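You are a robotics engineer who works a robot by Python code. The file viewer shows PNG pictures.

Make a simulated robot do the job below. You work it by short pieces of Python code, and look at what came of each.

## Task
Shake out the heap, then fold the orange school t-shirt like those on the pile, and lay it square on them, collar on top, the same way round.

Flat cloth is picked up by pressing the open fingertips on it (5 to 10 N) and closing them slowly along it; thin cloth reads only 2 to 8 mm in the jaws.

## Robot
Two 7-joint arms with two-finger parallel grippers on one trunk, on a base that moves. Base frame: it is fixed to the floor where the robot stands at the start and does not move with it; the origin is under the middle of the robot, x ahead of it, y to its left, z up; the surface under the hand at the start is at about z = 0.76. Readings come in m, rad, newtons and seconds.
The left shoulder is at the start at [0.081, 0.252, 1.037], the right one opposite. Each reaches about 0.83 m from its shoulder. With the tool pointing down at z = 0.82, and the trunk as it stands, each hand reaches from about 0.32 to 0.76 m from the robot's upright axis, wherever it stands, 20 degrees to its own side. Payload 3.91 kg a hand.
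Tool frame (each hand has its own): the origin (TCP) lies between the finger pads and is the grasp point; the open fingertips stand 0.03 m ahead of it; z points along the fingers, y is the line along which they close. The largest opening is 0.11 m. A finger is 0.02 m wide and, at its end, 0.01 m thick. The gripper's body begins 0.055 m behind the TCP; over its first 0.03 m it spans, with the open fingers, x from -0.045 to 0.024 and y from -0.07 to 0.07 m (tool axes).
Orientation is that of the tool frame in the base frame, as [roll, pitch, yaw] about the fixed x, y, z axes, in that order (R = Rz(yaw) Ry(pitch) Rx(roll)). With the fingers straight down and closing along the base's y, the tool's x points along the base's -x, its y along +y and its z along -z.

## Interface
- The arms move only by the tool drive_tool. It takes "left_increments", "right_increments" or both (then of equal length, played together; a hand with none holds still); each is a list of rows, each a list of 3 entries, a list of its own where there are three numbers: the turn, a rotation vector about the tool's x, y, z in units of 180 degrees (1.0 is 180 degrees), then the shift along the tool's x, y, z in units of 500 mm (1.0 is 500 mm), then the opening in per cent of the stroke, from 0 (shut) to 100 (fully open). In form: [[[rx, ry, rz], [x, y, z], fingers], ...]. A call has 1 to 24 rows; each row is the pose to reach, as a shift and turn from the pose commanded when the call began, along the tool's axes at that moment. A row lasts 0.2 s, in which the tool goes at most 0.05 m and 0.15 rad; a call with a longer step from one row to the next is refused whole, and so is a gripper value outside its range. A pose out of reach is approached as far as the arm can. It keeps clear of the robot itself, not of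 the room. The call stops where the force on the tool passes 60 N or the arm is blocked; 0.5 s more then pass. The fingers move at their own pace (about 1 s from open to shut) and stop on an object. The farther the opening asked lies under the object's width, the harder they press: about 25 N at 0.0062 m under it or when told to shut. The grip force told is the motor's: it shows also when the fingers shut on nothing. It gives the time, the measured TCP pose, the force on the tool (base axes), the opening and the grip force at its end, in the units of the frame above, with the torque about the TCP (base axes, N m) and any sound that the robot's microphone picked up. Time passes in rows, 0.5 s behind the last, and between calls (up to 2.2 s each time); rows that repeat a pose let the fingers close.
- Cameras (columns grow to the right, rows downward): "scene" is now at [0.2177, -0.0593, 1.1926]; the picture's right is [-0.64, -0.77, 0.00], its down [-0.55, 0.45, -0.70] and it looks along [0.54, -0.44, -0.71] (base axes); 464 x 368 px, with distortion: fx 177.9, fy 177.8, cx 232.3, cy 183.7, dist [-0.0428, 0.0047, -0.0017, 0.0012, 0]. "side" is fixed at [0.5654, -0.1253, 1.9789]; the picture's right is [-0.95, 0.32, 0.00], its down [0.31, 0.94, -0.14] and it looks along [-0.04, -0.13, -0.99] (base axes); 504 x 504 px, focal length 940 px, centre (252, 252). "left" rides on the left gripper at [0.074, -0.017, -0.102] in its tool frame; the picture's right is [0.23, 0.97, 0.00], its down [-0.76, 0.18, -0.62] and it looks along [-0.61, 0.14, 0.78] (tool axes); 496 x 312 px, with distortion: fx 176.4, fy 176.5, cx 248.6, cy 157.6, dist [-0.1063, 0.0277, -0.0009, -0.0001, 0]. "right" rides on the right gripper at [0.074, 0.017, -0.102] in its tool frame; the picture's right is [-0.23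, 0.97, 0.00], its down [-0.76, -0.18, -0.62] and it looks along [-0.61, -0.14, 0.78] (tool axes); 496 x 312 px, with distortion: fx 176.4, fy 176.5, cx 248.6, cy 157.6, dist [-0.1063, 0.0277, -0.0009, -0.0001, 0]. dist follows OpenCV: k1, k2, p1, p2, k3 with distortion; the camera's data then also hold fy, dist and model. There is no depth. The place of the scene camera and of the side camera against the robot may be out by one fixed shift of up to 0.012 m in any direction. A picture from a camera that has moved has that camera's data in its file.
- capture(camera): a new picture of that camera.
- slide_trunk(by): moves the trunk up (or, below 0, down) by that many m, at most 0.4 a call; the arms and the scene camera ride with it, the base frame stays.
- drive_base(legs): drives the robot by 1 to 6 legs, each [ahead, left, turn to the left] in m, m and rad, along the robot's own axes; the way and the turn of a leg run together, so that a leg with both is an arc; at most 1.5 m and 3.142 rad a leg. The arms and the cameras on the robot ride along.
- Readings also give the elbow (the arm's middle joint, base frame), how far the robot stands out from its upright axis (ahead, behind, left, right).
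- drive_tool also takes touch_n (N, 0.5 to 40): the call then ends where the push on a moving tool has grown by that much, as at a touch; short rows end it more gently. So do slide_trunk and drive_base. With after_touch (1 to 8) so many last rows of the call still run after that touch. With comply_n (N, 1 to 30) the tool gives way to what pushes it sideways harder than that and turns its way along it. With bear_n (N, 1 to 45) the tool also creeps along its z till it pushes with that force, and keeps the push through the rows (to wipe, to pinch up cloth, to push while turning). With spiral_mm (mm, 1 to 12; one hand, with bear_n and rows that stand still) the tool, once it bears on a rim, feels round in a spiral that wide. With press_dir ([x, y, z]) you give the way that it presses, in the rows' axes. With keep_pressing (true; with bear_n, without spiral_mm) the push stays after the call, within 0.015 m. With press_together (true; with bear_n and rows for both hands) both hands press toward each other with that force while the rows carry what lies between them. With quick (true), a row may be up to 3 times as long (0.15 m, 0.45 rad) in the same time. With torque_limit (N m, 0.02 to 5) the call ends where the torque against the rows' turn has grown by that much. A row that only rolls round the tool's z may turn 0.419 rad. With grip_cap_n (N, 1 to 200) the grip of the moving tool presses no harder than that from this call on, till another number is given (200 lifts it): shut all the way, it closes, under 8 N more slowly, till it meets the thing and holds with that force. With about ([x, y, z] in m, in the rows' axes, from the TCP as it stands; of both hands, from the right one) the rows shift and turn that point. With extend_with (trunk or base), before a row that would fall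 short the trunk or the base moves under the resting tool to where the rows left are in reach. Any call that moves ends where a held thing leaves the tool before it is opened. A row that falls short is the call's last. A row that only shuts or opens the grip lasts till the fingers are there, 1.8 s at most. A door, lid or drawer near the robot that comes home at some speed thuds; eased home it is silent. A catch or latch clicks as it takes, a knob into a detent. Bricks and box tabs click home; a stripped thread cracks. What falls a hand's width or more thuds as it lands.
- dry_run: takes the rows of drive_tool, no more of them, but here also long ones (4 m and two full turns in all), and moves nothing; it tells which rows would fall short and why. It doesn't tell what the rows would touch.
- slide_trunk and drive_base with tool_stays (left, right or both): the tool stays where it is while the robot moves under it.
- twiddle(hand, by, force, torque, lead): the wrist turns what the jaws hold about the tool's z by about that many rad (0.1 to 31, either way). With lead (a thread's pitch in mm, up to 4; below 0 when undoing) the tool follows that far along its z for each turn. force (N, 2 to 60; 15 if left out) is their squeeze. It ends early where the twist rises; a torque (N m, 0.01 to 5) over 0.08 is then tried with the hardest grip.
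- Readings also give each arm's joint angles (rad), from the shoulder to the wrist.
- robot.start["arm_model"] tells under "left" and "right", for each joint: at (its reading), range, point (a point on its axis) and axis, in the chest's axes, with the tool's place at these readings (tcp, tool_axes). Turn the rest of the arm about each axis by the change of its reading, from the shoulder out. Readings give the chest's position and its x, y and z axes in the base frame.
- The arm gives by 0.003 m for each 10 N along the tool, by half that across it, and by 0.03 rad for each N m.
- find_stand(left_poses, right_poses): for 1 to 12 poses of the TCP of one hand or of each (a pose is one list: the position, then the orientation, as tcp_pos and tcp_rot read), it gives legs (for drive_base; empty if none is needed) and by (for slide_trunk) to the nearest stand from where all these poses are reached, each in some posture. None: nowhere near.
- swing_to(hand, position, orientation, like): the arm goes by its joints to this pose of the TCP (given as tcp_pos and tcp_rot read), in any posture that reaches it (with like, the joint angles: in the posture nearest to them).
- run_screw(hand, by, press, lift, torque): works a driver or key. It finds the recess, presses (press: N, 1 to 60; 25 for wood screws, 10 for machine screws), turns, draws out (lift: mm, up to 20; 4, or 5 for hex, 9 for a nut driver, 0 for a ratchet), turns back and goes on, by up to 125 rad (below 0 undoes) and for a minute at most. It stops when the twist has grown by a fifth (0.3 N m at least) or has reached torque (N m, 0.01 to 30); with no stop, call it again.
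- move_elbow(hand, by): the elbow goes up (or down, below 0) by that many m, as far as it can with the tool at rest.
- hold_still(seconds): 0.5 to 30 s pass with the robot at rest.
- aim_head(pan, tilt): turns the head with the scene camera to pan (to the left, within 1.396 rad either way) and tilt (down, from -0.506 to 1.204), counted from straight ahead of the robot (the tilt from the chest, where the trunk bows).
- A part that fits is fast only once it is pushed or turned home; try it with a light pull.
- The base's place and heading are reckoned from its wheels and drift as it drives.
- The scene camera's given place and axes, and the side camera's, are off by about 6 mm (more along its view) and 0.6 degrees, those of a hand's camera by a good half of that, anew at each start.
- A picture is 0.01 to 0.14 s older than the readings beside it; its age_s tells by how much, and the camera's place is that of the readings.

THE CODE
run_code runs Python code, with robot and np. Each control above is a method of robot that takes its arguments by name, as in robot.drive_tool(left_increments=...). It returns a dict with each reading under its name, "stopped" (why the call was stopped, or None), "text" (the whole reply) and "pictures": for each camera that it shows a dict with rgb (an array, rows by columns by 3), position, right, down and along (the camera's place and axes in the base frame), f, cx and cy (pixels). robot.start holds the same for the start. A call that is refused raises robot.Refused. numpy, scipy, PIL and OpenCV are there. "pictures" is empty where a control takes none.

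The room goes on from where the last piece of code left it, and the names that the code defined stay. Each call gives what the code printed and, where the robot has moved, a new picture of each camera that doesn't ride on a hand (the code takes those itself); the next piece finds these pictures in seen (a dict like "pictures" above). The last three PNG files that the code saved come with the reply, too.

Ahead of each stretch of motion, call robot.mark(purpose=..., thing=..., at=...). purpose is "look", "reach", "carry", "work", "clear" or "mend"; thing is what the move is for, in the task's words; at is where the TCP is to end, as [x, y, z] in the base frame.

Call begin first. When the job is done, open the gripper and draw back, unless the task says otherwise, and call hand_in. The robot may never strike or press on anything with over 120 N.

Request:
begin()

```text
The code runs in /workdir/runs/start0.
time_s: 0.0
left_tcp_pos: [0.4295, -0.0144, 1.0099]
left_tcp_rot: [3.138, -0.005, 3.136]
left_wrist_force: [0.0, 0.0, 0.0]
left_torque: [0.0, 0.0, 0.0]
left_finger_gap: 0.11
left_gripper_force: 0.1
left_joint angles: [2.405, 0.18, -1.354, 1.695, -1.286, 1.796, -1.573]
left_elbow: [0.402, 0.283, 1.1239]
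right_tcp_pos: [0.3456, -0.3551, 1.0647]
right_tcp_rot: [-3.136, 0.004, 3.135]
right_wrist_force: [0.0, 0.0, 0.0]
right_torque: [0.0, 0.0, 0.0]
right_finger_gap: 0.11
right_gripper_force: 0.0
right_joint angles: [0.538, 2.0, 0.585, 2.154, -0.925, 1.728, -2.36]
right_elbow: [0.1138, -0.548, 1.189]
trunk travel left (down, up): [-0.298, 0.216]
robot x, y, heading: [-0.0028, -0.0006, -0.0]
stands out: [0.49, 0.32, 0.34, 0.63]
chest position: [0.0643, 0.0001, 1.0481]
chest axes: [[0.8319, 0.0, -0.5549], [0.0, 1.0, 0.0], [0.5549, 0.0, 0.8319]]
head pan, tilt: [-0.688, 0.796]
at 0 s; pictures: scene, side
```

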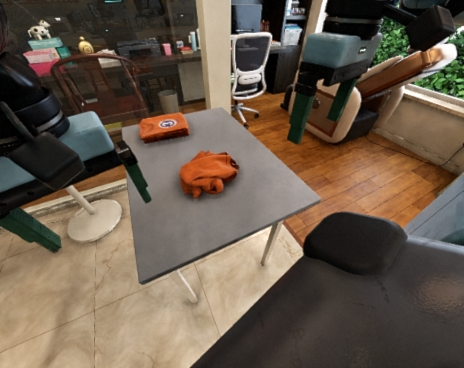

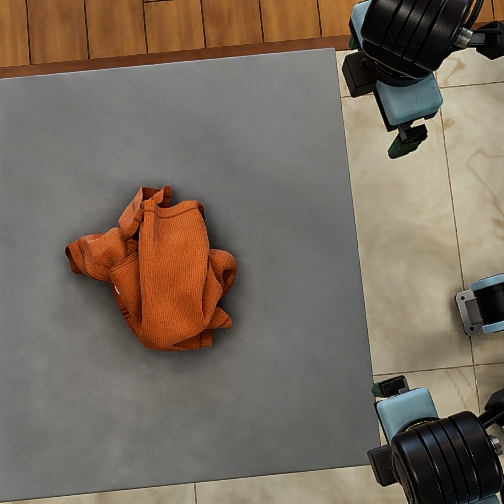

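```python
import numpy as np, cv2, json
from PIL import Image
print(robot.start.keys())
for k,v in robot.start['pictures'].items():
    print(k,{a:(b if a!='rgb' else b.shape) for a,b in v.items()})
print(robot.start['arm_model'])
def save(p,name,s=2,crop=None):
    im=p['rgb'] if isinstance(p,dict) else p
    if crop: im=im[crop[1]:crop[3],crop[0]:crop[2]]
    im=cv2.resize(np.ascontiguousarray(im),None,fx=s,fy=s,interpolation=cv2.INTER_CUBIC)
    Image.fromarray(im).save(name)
save(robot.start['pictures']['scene'],'a.png',3)
save(robot.start['pictures']['scene'],'b.png',7,(115,95,265,215))
l=robot.capture(camera='left'); r=robot.capture(camera='right')
print(l.keys())
print(l['text'])
im=np.vstack([l['pictures']['left']['rgb'],r['pictures']['right']['rgb']])
save(im,'c.png',2)
```

```text
dict_keys(['stopped', 'text', 'time_s', 'left_tcp_pos', 'left_tcp_rot', 'left_wrist_force', 'left_torque', 'left_finger_gap', 'left_gripper_force', 'left_joint angles', 'left_elbow', 'right_tcp_pos', 'right_tcp_rot', 'right_wrist_force', 'right_torque', 'right_finger_gap', 'right_gripper_force', 'right_joint angles', 'right_elbow', 'trunk travel left (down, up)', 'robot x, y, heading', 'stands out', 'chest position', 'chest axes', 'head pan, tilt', 'pictures', 'arm_model'])
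scene {'position': array([ 0.2177, -0.0593,  1.1926]), 'right': array([-0.6353, -0.7722,  0.    ]), 'down': array([-0.5514,  0.4536, -0.7001]), 'along': array([ 0.5407, -0.4448, -0.714 ]), 'f': 177.9, 'cx': 232.3, 'cy': 183.7, 'fy': 177.8, 'dist': array([-0.0428,  0.0047, -0.0017,  0.0012,  0.    ]), 'model': 'radial', 'age_s': 0.029, 'rgb': (368, 464, 3)}
right {'position': array([ 0.2717, -0.3368,  1.1658]), 'right': array([ 0.2348,  0.972 , -0.0049]), 'down': array([ 0.7596, -0.1804,  0.6248]), 'along': array([ 0.6065, -0.1505, -0.7807]), 'f': 176.4, 'cx': 248.6, 'cy': 157.6, 'fy': 176.5, 'dist': array([-1.063e-01,  2.770e-02, -9.000e-04, -1.000e-04,  0.000e+00]), 'model': 'radial', 'age_s': 0.024, 'rgb': (312, 496, 3)}
left {'position': array([ 0.3554, -0.0313,  1.1117]), 'right': array([-0.2222,  0.975 ,  0.005 ]), 'down': array([0.7663, 0.1715, 0.6192]), 'along': array([ 0.6028,  0.1414, -0.7852]), 'f': 176.4, 'cx': 248.6, 'cy': 157.6, 'fy': 176.5, 'dist': array([-1.063e-01,  2.770e-02, -9.000e-04, -1.000e-04,  0.000e+00]), 'model': 'radial', 'age_s': 0.039, 'rgb': (312, 496, 3)}
side {'position': array([ 0.5654, -0.1253,  1.9789]), 'right': array([-0.9485,  0.3167,  0.    ]), 'down': array([ 0.3136,  0.9393, -0.1396]), 'along': array([-0.0442, -0.1324, -0.9902]), 'f': 940.5, 'cx': 252.0, 'cy': 252.0, 'age_s': 0.033, 'rgb': (504, 504, 3)}
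{'left': {'at': [2.40506, 0.18029, -1.35403, 1.69471, -1.28666, 1.79594, -1.57341], 'range': [[-1.15192, 2.96706], [-0.40143, 2.56563], [-2.56563, 2.56563], [0.03491, 2.51327], [-2.86234, 2.86234], [-2.00713, 2.00713], [-3.00197, 3.00197]], 'point': [[0.02, 0.182, 0.0], [0.02, 0.252, 0.0], [0.086, 0.2699, 0.0728], [0.2387, 0.2828, 0.2508], [0.2461, 0.1887, 0.2914], [0.2204, -0.0151, 0.3294], [0.2507, -0.0149, 0.2835]], 'axis': [[0.0, -1.0, 0.0], [-0.7408, 0.0, 0.6717], [-0.6608, -0.1793, -0.7288], [0.7494, -0.2116, -0.6274], [0.1231, 0.9756, -0.182], [0.8345, -0.0025, 0.551], [-0.551, -0.0037, 0.8345]], 'slides': [False, False, False, False, False, False, False], 'tcp': [0.325, -0.0144, 0.1709], 'tool_axes': [[-0.8345, 0.0051, -0.5509], [0.0022, 1.0, 0.0059], [0.551, 0.0037, -0.8345]]}, 'right': {'at': [0.53756, 2.00015, 0.58399, 2.15321, -0.9245, 1.72753, -2.35899], 'range': [[-1.15192, 2.96706], [-0.40143, 2.56563], [-2.56563, 2.56563], [0.03491, 2.51327], [-2.86234, 2.86234], [-2.00713, 2.00713], [-3.00197, 3.00197]], 'point': [[0.02, -0.182, 0.0], [0.02, -0.252, 0.0], [-0.0013, -0.3428, 0.0357], [-0.0371, -0.5477, 0.1447], [0.0144, -0.4987, 0.2189], [0.1191, -0.3542, 0.3275], [0.1497, -0.3545, 0.2818]], 'axis': [[0.0, -1.0, 0.0], [-0.8589, 0.0, -0.5121], [-0.2132, -0.9092, 0.3575], [-0.8621, 0.3473, 0.3692], [0.5013, 0.6918, 0.5198], [-0.5789, 0.7146, -0.3927], [0.5571, -0.0051, -0.8305]], 'slides': [False, False, False, False, False, False, False], 'tcp': [0.2249, -0.3552, 0.1697], 'tool_axes': [[-0.8304, 0.0078, -0.5571], [0.0094, 1.0, 0.0001], [0.5571, -0.0051, -0.8305]]}}
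dict_keys(['stopped', 'text', 'taken', 'pictures'])
taken
at 0 s; pictures: a.png, b.png, c.png
```

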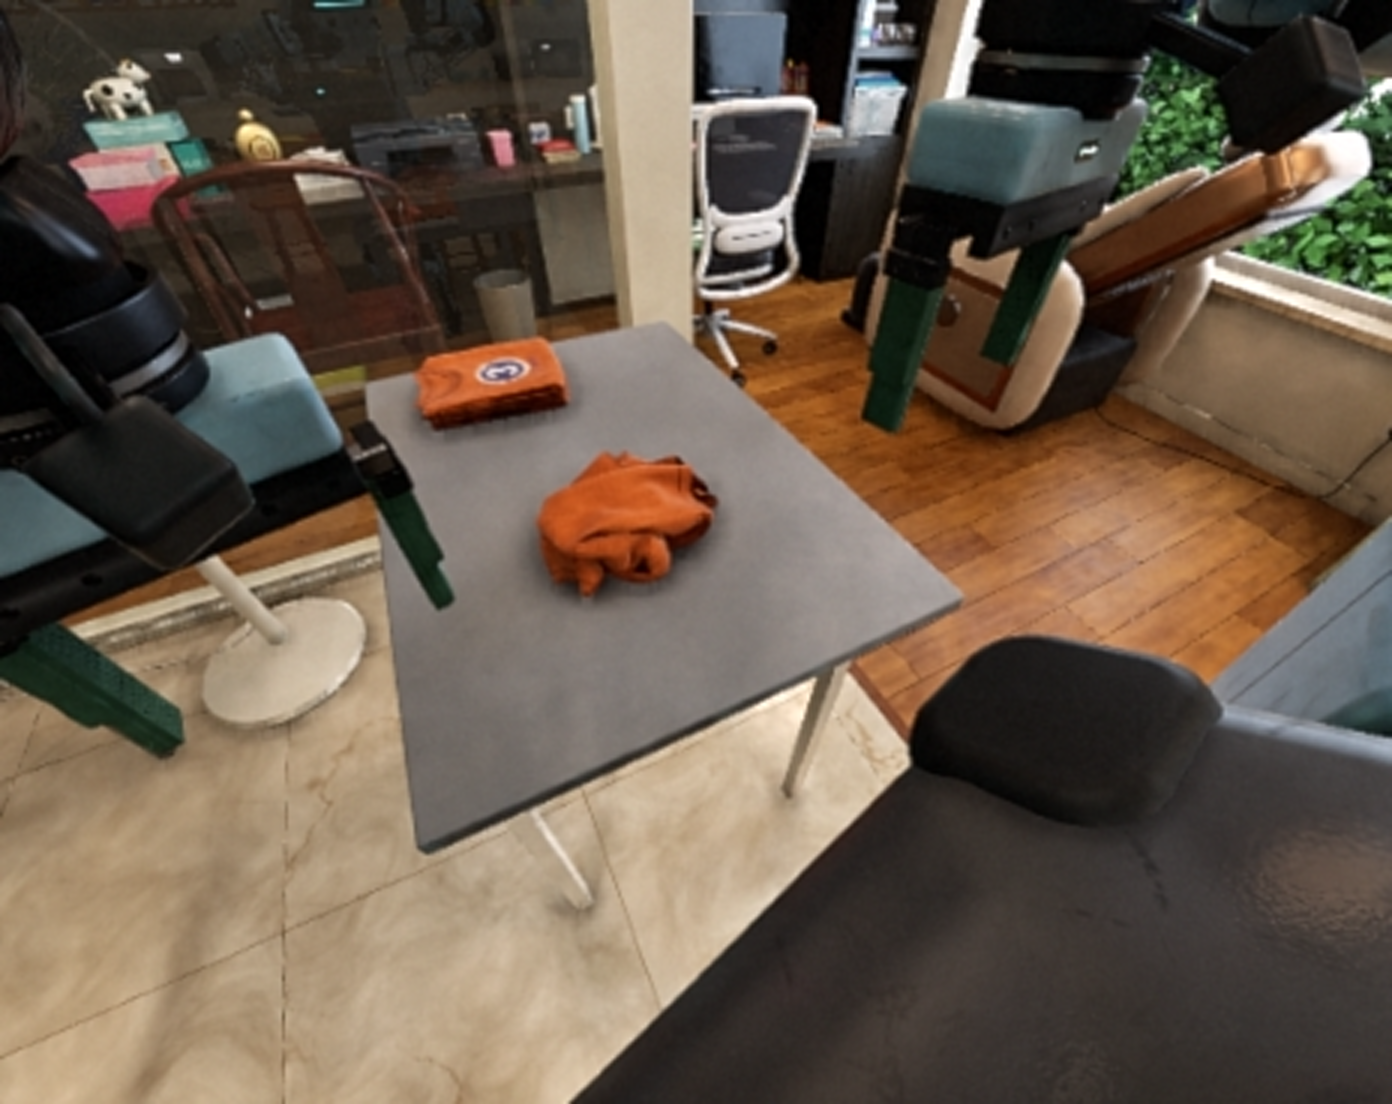

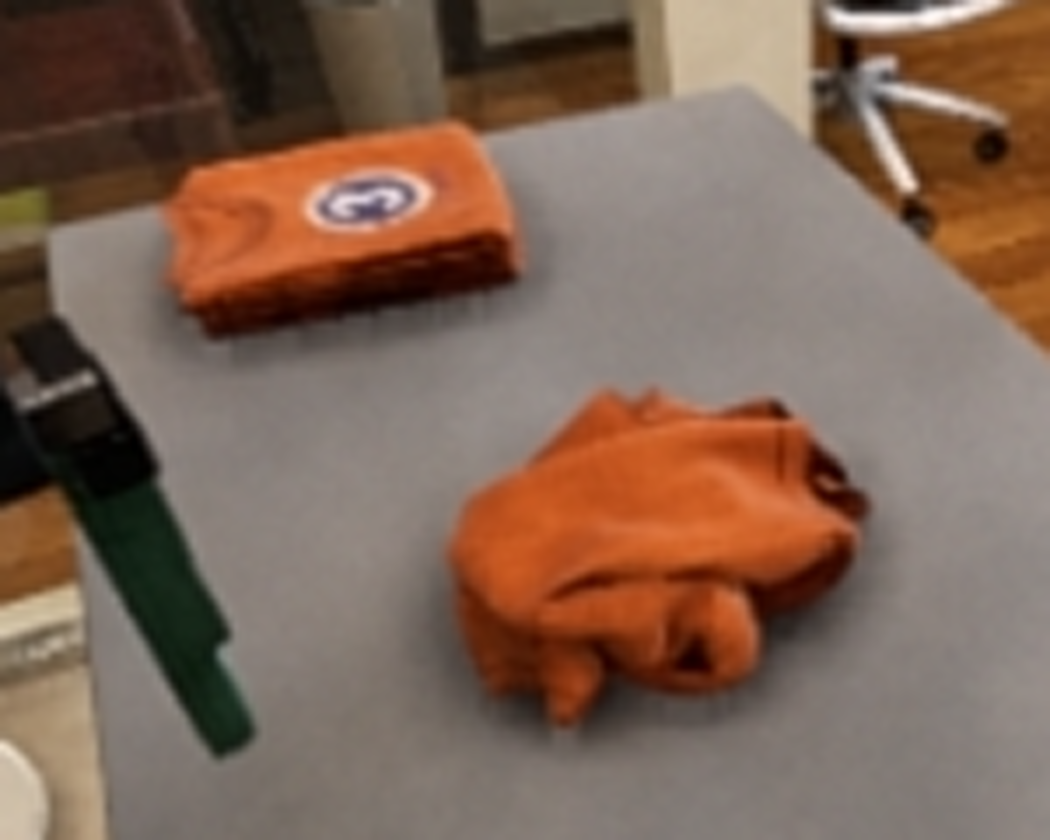

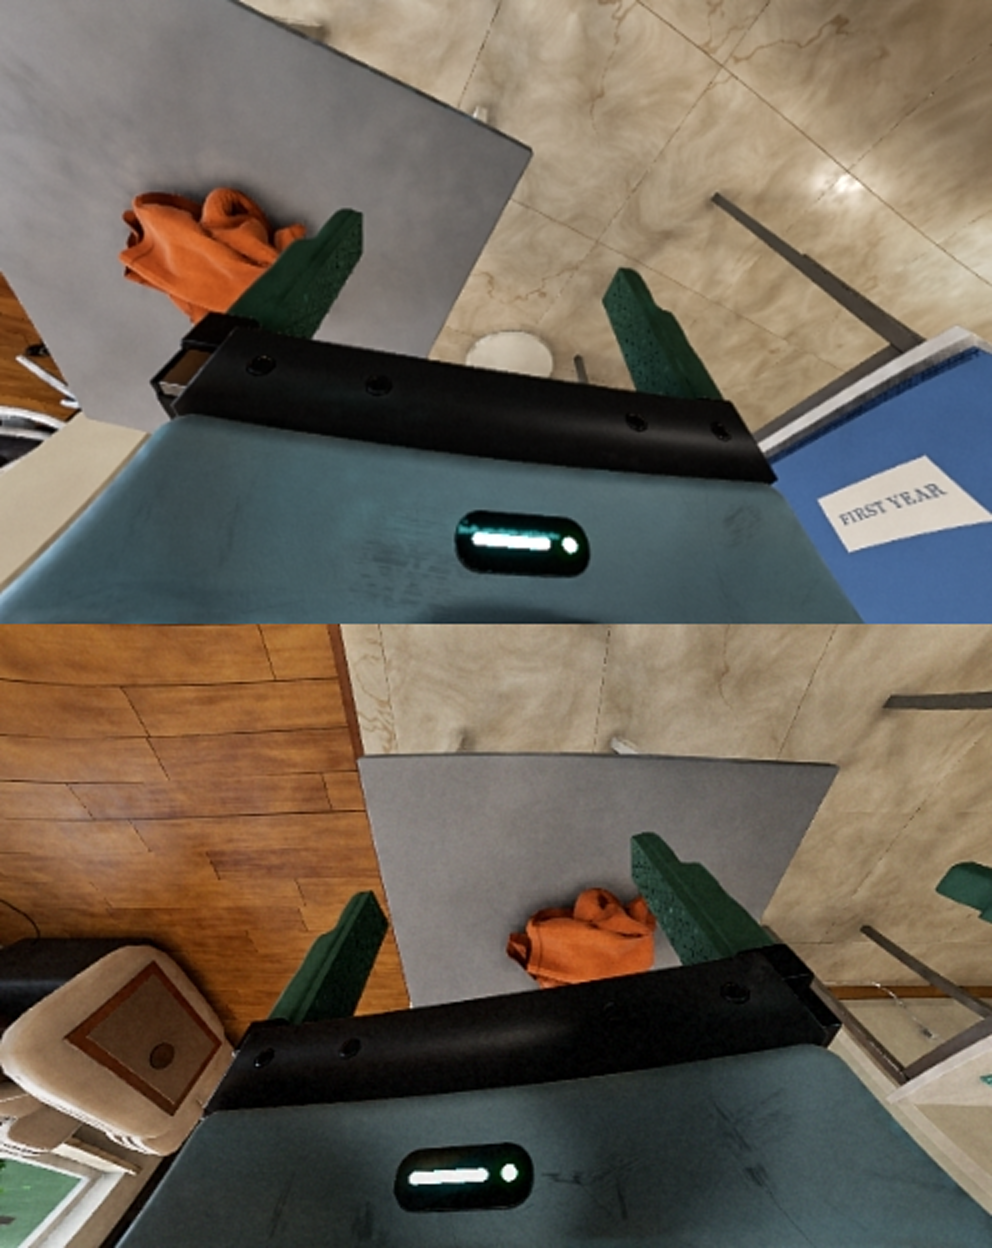

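```python
def Kd(p):
    K=np.array([[p['f'],0,p['cx']],[0,p.get('fy',p['f']),p['cy']],[0,0,1.]])
    d=np.array(p.get('dist',np.zeros(5)),float)
    return K,d
def Rc(p): return np.array([p['right'],p['down'],p['along']],float)
def ray(p,u,v):
    K,d=Kd(p)
    x=cv2.undistortPointsIter(np.array([[[u,v]]],float),K,d,None,None,(3,100,1e-9))[0,0]
    r=Rc(p).T@np.array([x[0],x[1],1]); return r/np.linalg.norm(r)
def onz(p,u,v,z):
    r=ray(p,u,v); o=np.array(p['position']); return o+r*(z-o[2])/r[2]
def proj(p,P):
    P=np.atleast_2d(P).astype(float); K,d=Kd(p)
    c=(P-np.array(p['position']))@Rc(p).T
    x=c[:,0]/c[:,2]; y=c[:,1]/c[:,2]; r2=x*x+y*y
    k=1+d[0]*r2+d[1]*r2*r2+d[4]*r2**3
    xd=x*k+2*d[2]*x*y+d[3]*(r2+2*x*x); yd=y*k+d[2]*(r2+2*y*y)+2*d[3]*x*y
    uv=np.c_[K[0,0]*xd+K[0,2],K[1,1]*yd+K[1,2]]
    uv[c[:,2]<=0.01]=-1e4
    return uv
def tri(obs):
    A=np.zeros((3,3));b=np.zeros(3)
    for p,u,v in obs:
        r=ray(p,u,v);M=np.eye(3)-np.outer(r,r);A+=M;b+=M@np.array(p['position'])
    P=np.linalg.solve(A,b)
    return P,[np.round(proj(p,P)[0]-[u,v],1) for p,u,v in obs]
np.set_printoptions(precision=4,suppress=True)
S0=robot.start['pictures']
sc,sd,lc,rc=S0['scene'],S0['side'],S0['left'],S0['right']
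print(tri([(sc,961/3,599/3),(sd,335,48),(rc,359/2,(757-624)/2)]))
print(tri([(sc,419/3,848/3),(rc,838/2,(765-624)/2),(lc,532/2,150/2)]))
for z in (0.74,0.76):
  print(z,[onz(sc,u/3,v/3,z) for u,v in [(961,599),(419,848),(366,383),(664,322)]])
  print([onz(sd,u,v,z) for u,v in [(335,48),(0,78),(0,501),(370,466)]])
def ortho(p,z,x0,x1,y0,y1,res=0.001,grid=0.05):
    # image: up=+x, left=+y
    xs=np.arange(x1,x0,-res); ys=np.arange(y1,y0,-res)
    Y,X=np.meshgrid(ys,xs)
    uv=proj(p,np.c_[X.ravel(),Y.ravel(),np.full(X.size,z)]).astype(np.float32)
    im=cv2.remap(p['rgb'],uv[:,0].reshape(X.shape),uv[:,1].reshape(X.shape),cv2.INTER_CUBIC)
    im=np.ascontiguousarray(im)
    if grid:
        for x in np.arange(np.ceil(x0/grid)*grid,x1,grid):
            r=int(round((x1-x)/res)); cv2.line(im,(0,r),(12,r),(255,255,0),1); cv2.putText(im,'%.2f'%x,(14,r+4),0,0.4,(255,255,0),1)
            for y in np.arange(np.ceil(y0/grid)*grid,y1,grid):
                c=int(round((y1-y)/res)); cv2.circle(im,(c,r),1,(0,255,255),-1)
        for y in np.arange(np.ceil(y0/grid)*grid,y1,grid):
            c=int(round((y1-y)/res)); cv2.line(im,(c,0),(c,12),(255,255,0),1); cv2.putText(im,'%.2f'%y,(c-18,24),0,0.35,(255,255,0),1)
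    return im
save(ortho(sc,0.76,0.2,1.5,-0.9,0.2),'a.png',1)
save(ortho(sd,0.76,0.2,1.0,-0.7,0.1),'b.png',1)
save(sd,'c.png',4,(40,160,270,380))
```

```text
(array([ 0.3139, -0.5152,  0.7427]), [array([1. , 0.8]), array([1.1, 4.8]), array([-2.2,  2.6])])
(array([0.4313, 0.0234, 0.759 ]), [array([3.8, 0.4]), array([ 2.1, -0.8]), array([0.8, 3.7])])
0.74 [array([ 0.3185, -0.5185,  0.74  ]), array([0.447 , 0.0338, 0.74  ]), array([ 1.2541, -0.1527,  0.74  ]), array([ 1.1179, -0.7112,  0.74  ])]
[array([ 0.3125, -0.5231,  0.74  ]), array([ 0.7606, -0.6277,  0.74  ]), array([ 0.9188, -0.0874,  0.74  ]), array([0.4541, 0.0215, 0.74  ])]
0.76 [array([ 0.314 , -0.4982,  0.76  ]), array([0.4369, 0.0297, 0.76  ]), array([ 1.2083, -0.1486,  0.76  ]), array([ 1.0782, -0.6824,  0.76  ])]
[array([ 0.3166, -0.5166,  0.76  ]), array([ 0.7574, -0.6195,  0.76  ]), array([ 0.9131, -0.088 ,  0.76  ]), array([0.4559, 0.0191, 0.76  ])]
at 0 s; pictures: a.png, b.png, c.png
```

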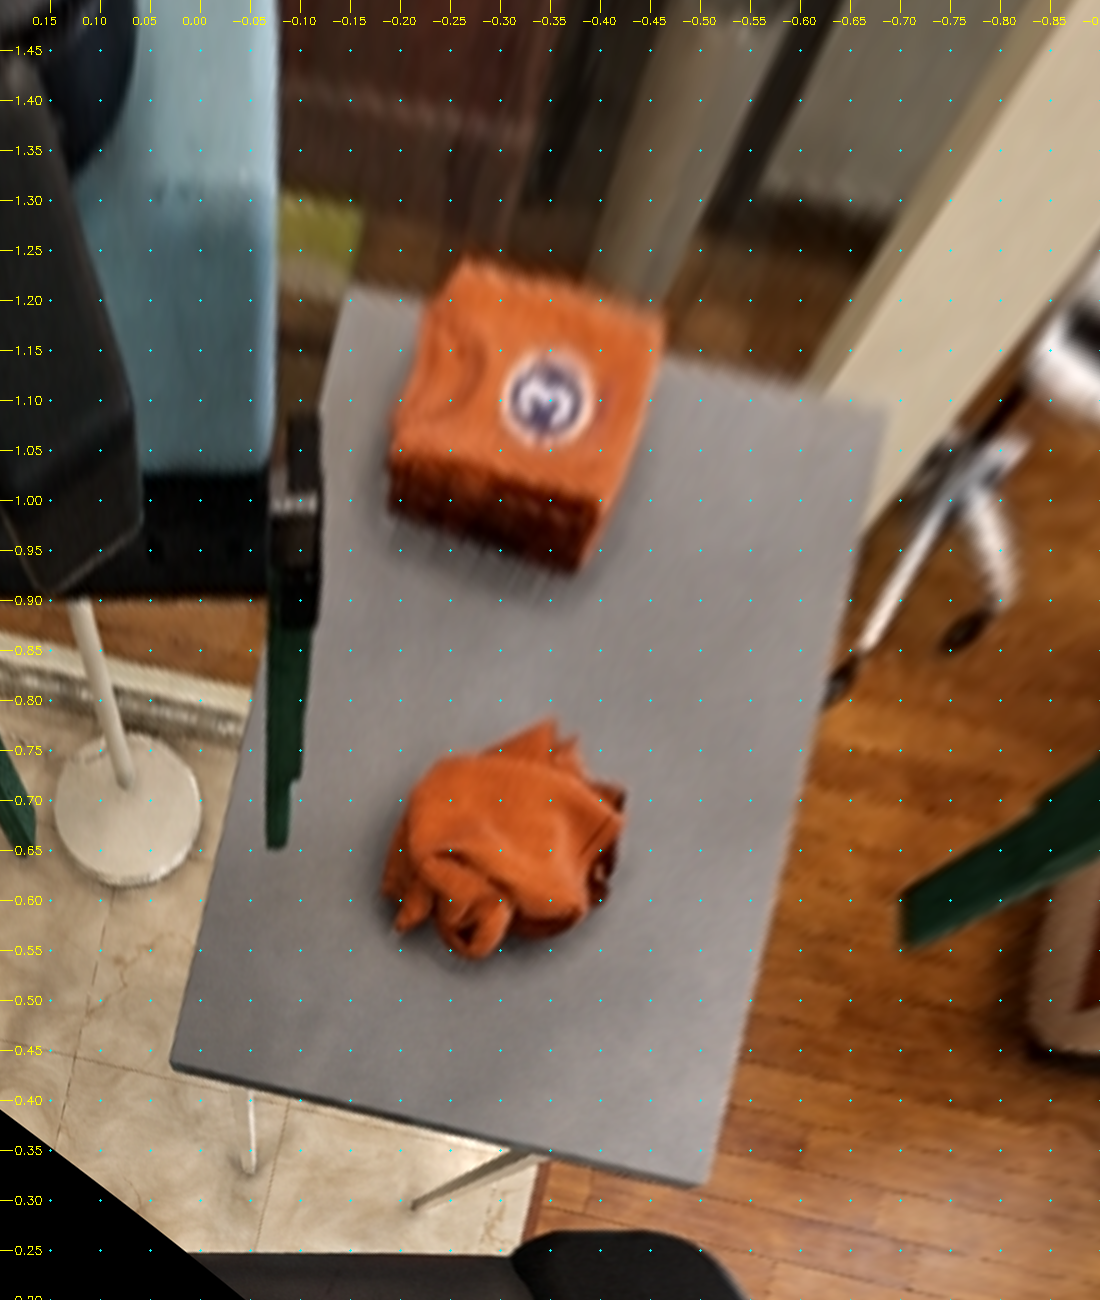

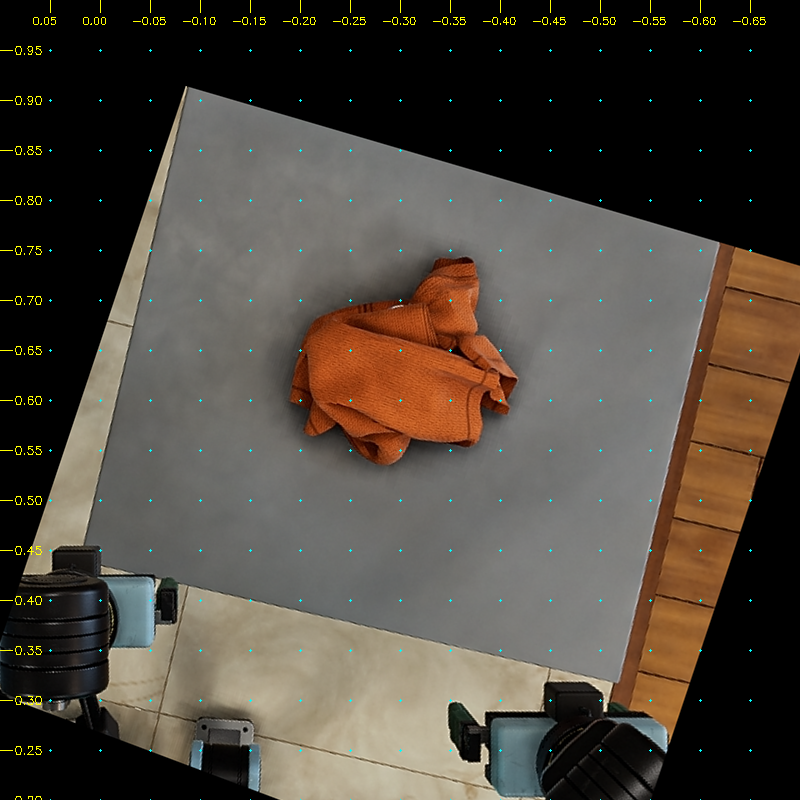

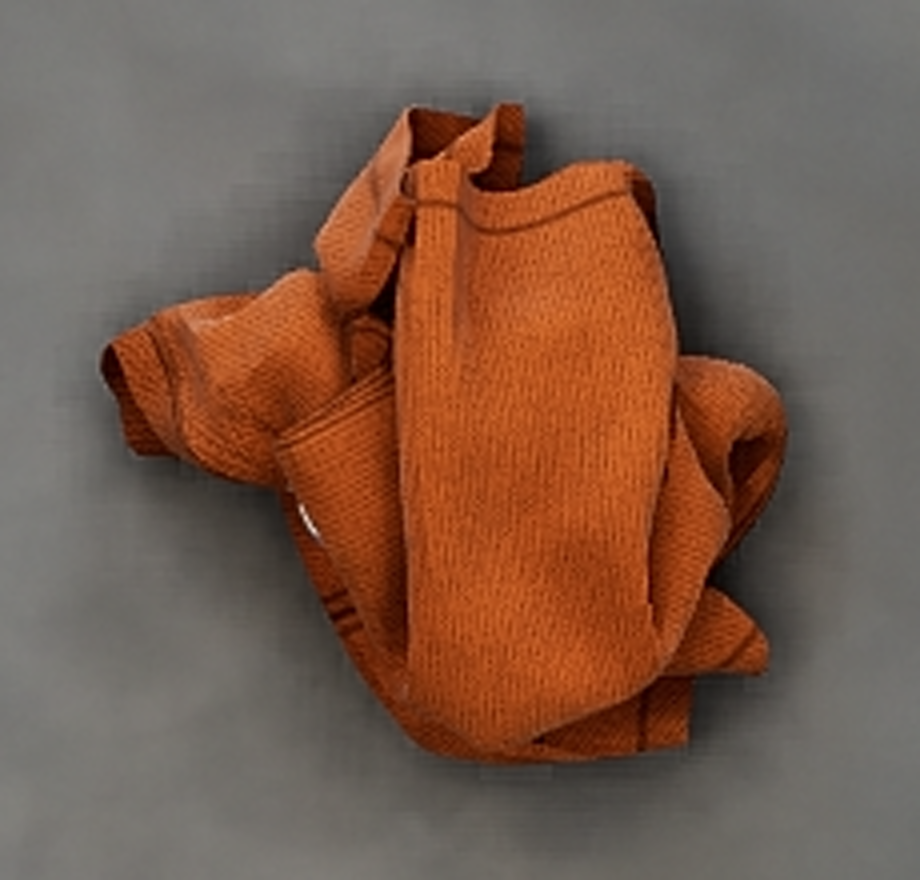

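```python
def ortho_valid(p,z,x0,x1,y0,y1,res,grid):
    return ortho(p,z,x0,x1,y0,y1,res,grid)
save(ortho(sc,0.0,-0.5,2.8,-2.5,1.2,0.003,0.25),'a.png',1)
save(ortho(lc,0.0,-0.5,2.8,-1.5,2.0,0.003,0.25),'b.png',1)
save(ortho(rc,0.0,-0.5,2.8,-2.5,1.2,0.003,0.25),'c.png',1)
```

```text
at 0 s; pictures: a.png, b.png, c.png
```

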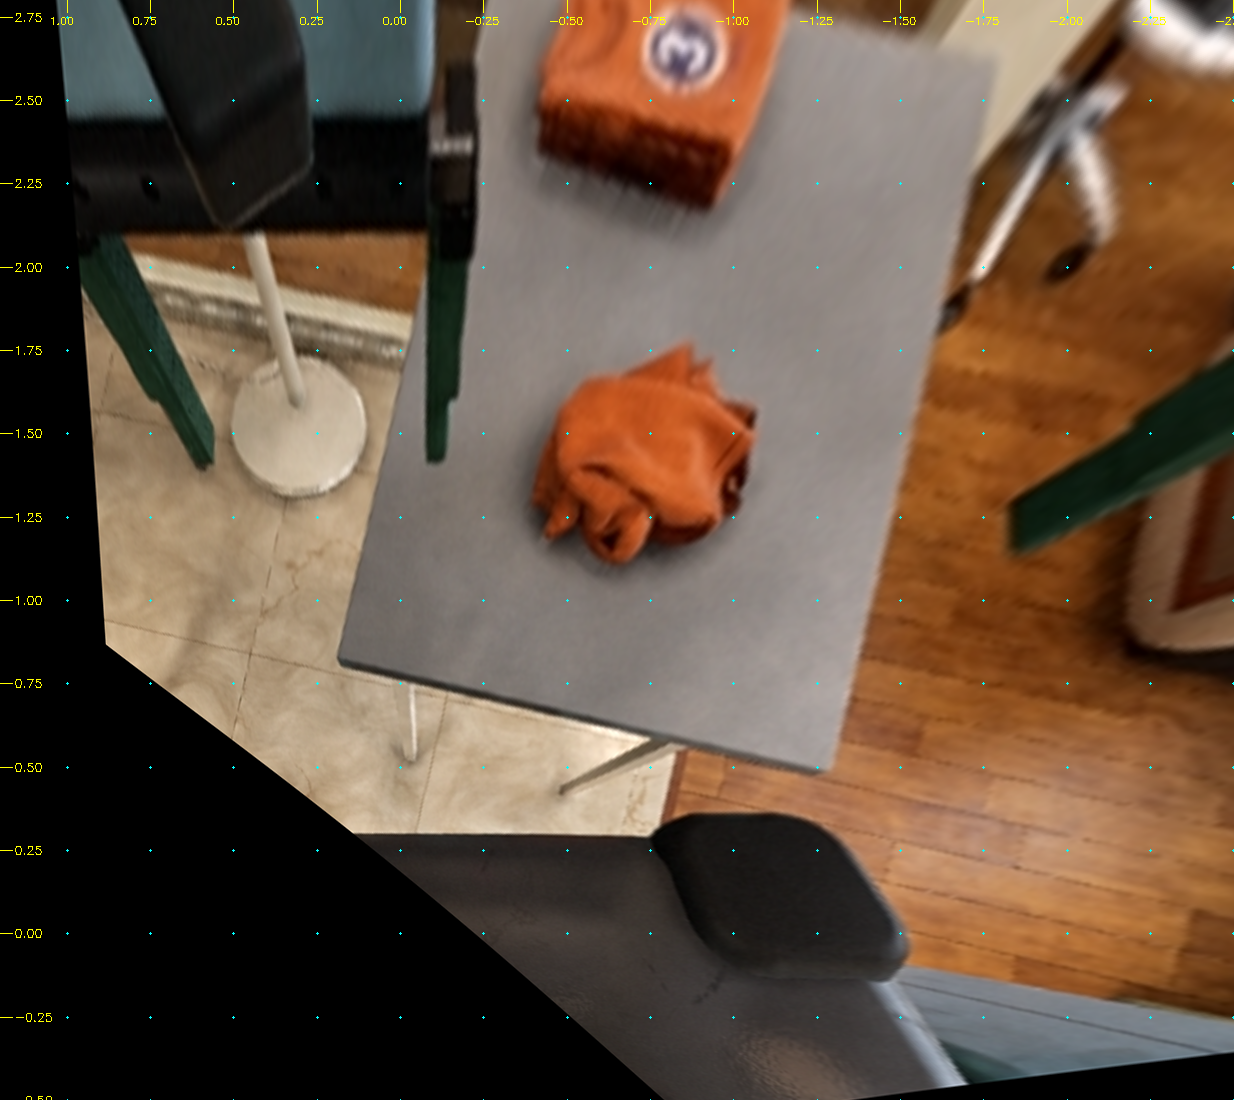

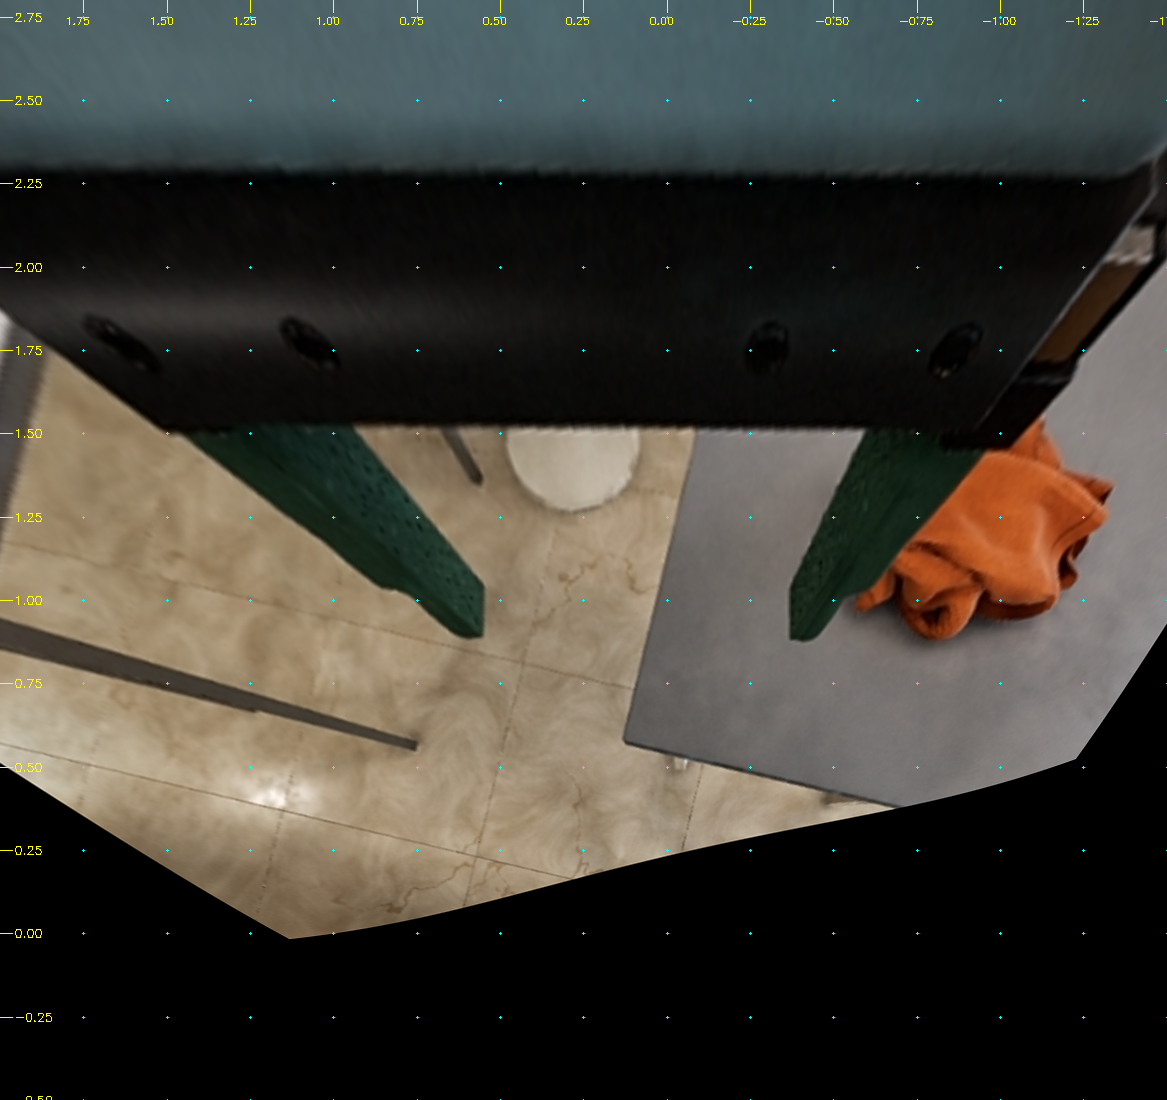

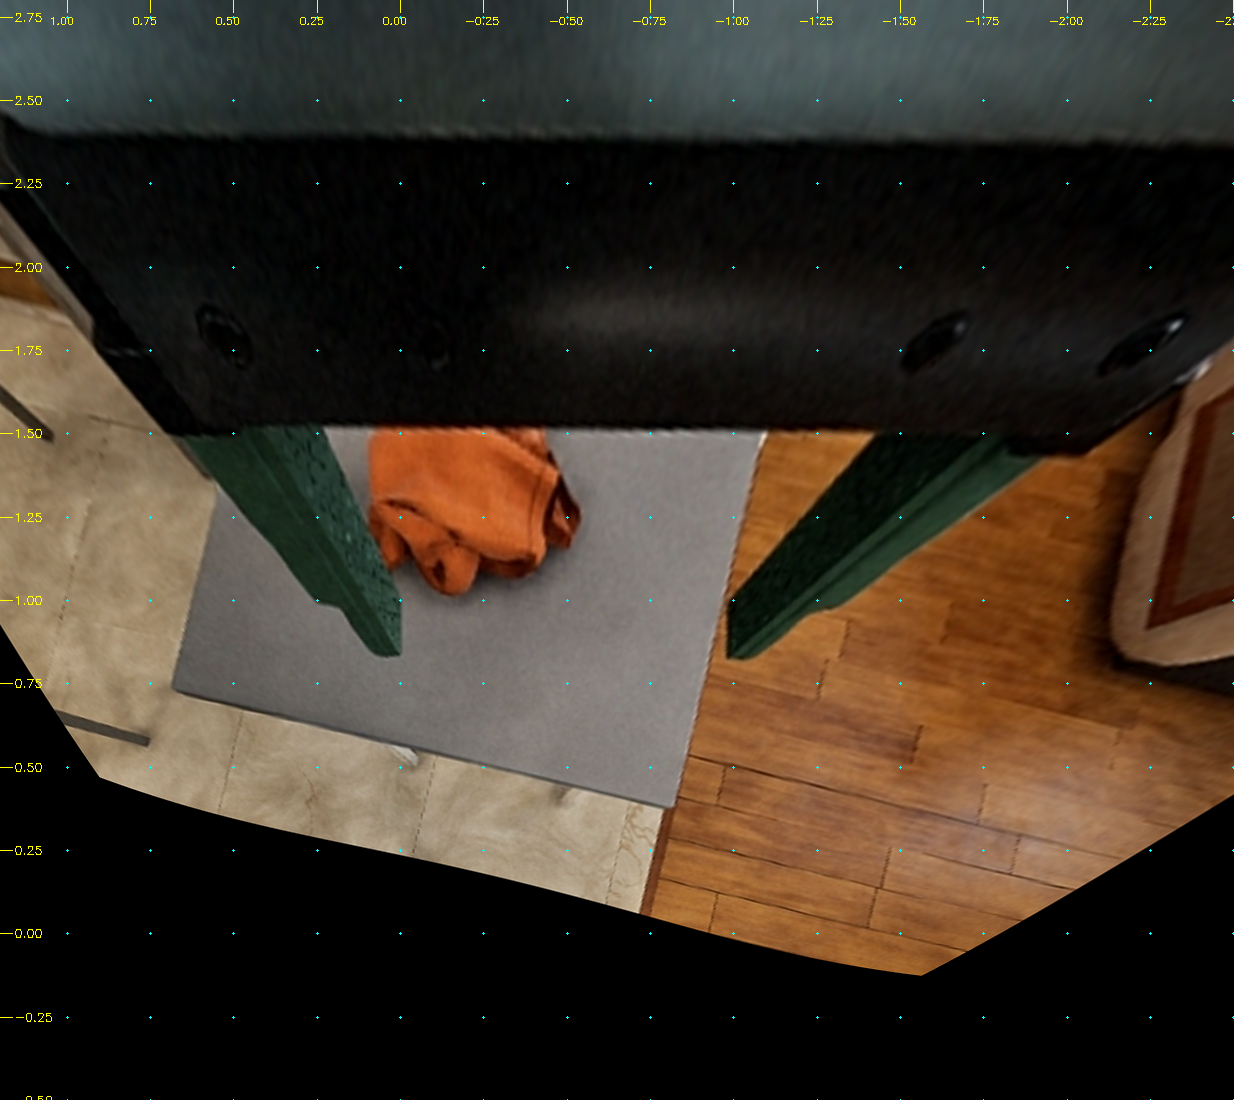

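```python
from scipy.spatial.transform import Rotation as Rot, Slerp
def avg(cam,n=8):
    ps=[robot.capture(camera=cam)['pictures'][cam] for _ in range(n)]
    p=dict(ps[-1]); p['rgb']=np.mean([q['rgb'].astype(float) for q in ps],0).round().astype(np.uint8); return p
sc=avg('scene'); sd=avg('side',4)
save(sc,'a.png',14,(130,102,200,150))
# table frame
a=onz(sd,335,48,0.755); b=onz(sd,0,78,0.755); c=onz(sd,370,466,0.755); d=onz(sd,0,501,0.755)
print(np.degrees(np.arctan2(*(b-a)[[1,0]])),np.degrees(np.arctan2(*(d-c)[[1,0]])),np.degrees(np.arctan2(*(c-a)[[1,0]])))
for P in ([1.0,-0.3,0.83],[0.9,-0.25,0.8],[0.8,-0.25,0.8]):
    print(P,robot.find_stand(right_poses=[P+[3.1416,0,3.1416]])['text'])
print(robot.dry_run(right_increments=[[[0,0,0],[-(0.85-0.3456)/0.5,0.1/0.5,0.27/0.5],100]])['text'])
im=np.vstack([avg('left',4)['rgb'],avg('right',4)['rgb']])
save(sc,'b.png',6,(330,100,464,280))
```

```text
-13.139848039293557 -13.183736985022325 75.43067675495885
[1.0, -0.3, 0.83] legs: [[0.6, 0.3, 0.0]]
by: 0.0
[0.9, -0.25, 0.8] legs: [[0.225, 0.075, 0.0], [0.0, 0.0, 0.524]]
by: 0.0
[0.8, -0.25, 0.8] legs: [[0.225, 0.075, 0.0]]
by: 0.0
right hand would fall short: row 1 (row 1: joint 2 at its end (1 is at the shoulder); short by 0.219 m and 0.0 rad; no clear posture reaches the last pose from here; it does with the base 0.2 m ahead and 0.0 to the left; with extend_with the robot looks for a place from which the rows are in reach)
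at 0 s; pictures: scene, side, a.png, b.png
```

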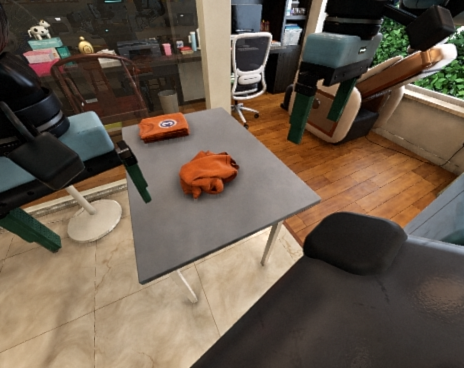

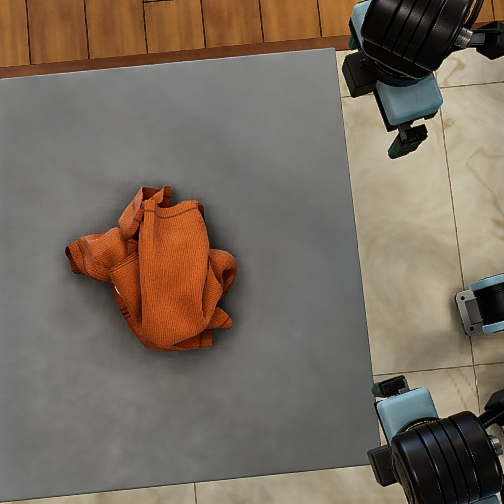

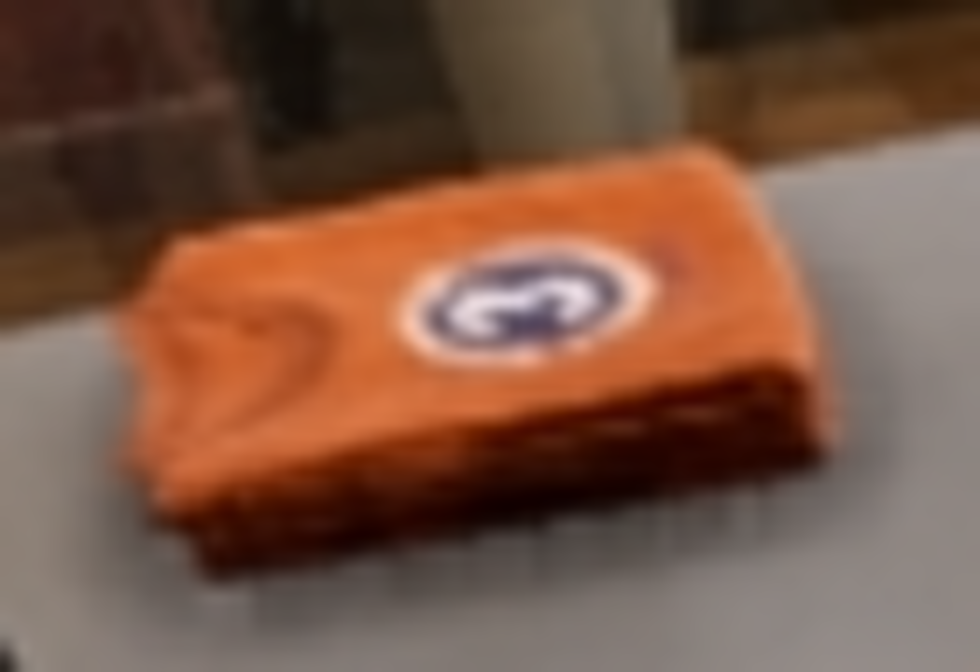

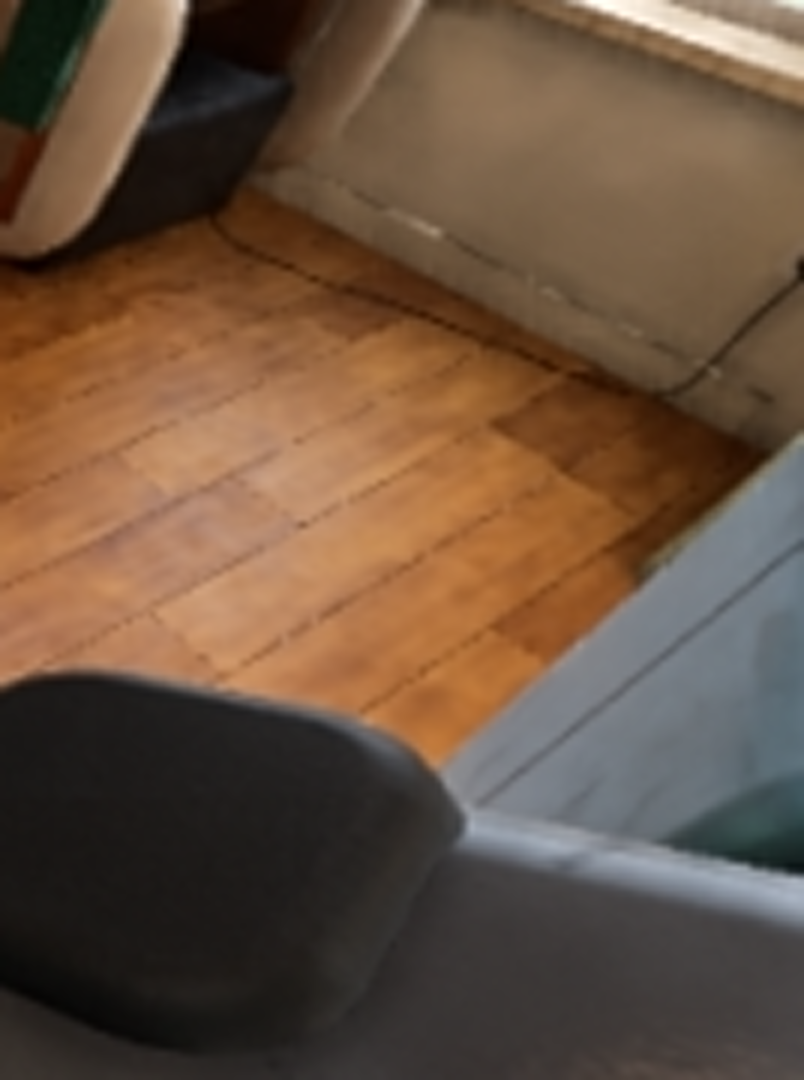

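```python
sd=avg('side',8); lc=avg('left',6); rc=avg('right',6)
def enh(im,g=0.8):
    return (255*(im/255.)**g).astype(np.uint8)
save(enh(sd['rgb']),'a.png',6,(55,175,245,360))
save(enh(lc['rgb']),'b.png',9,(50,85,165,170))
save(enh(rc['rgb']),'c.png',10,(245,120,340,190))
```

```text
at 0 s; pictures: a.png, b.png, c.png
```

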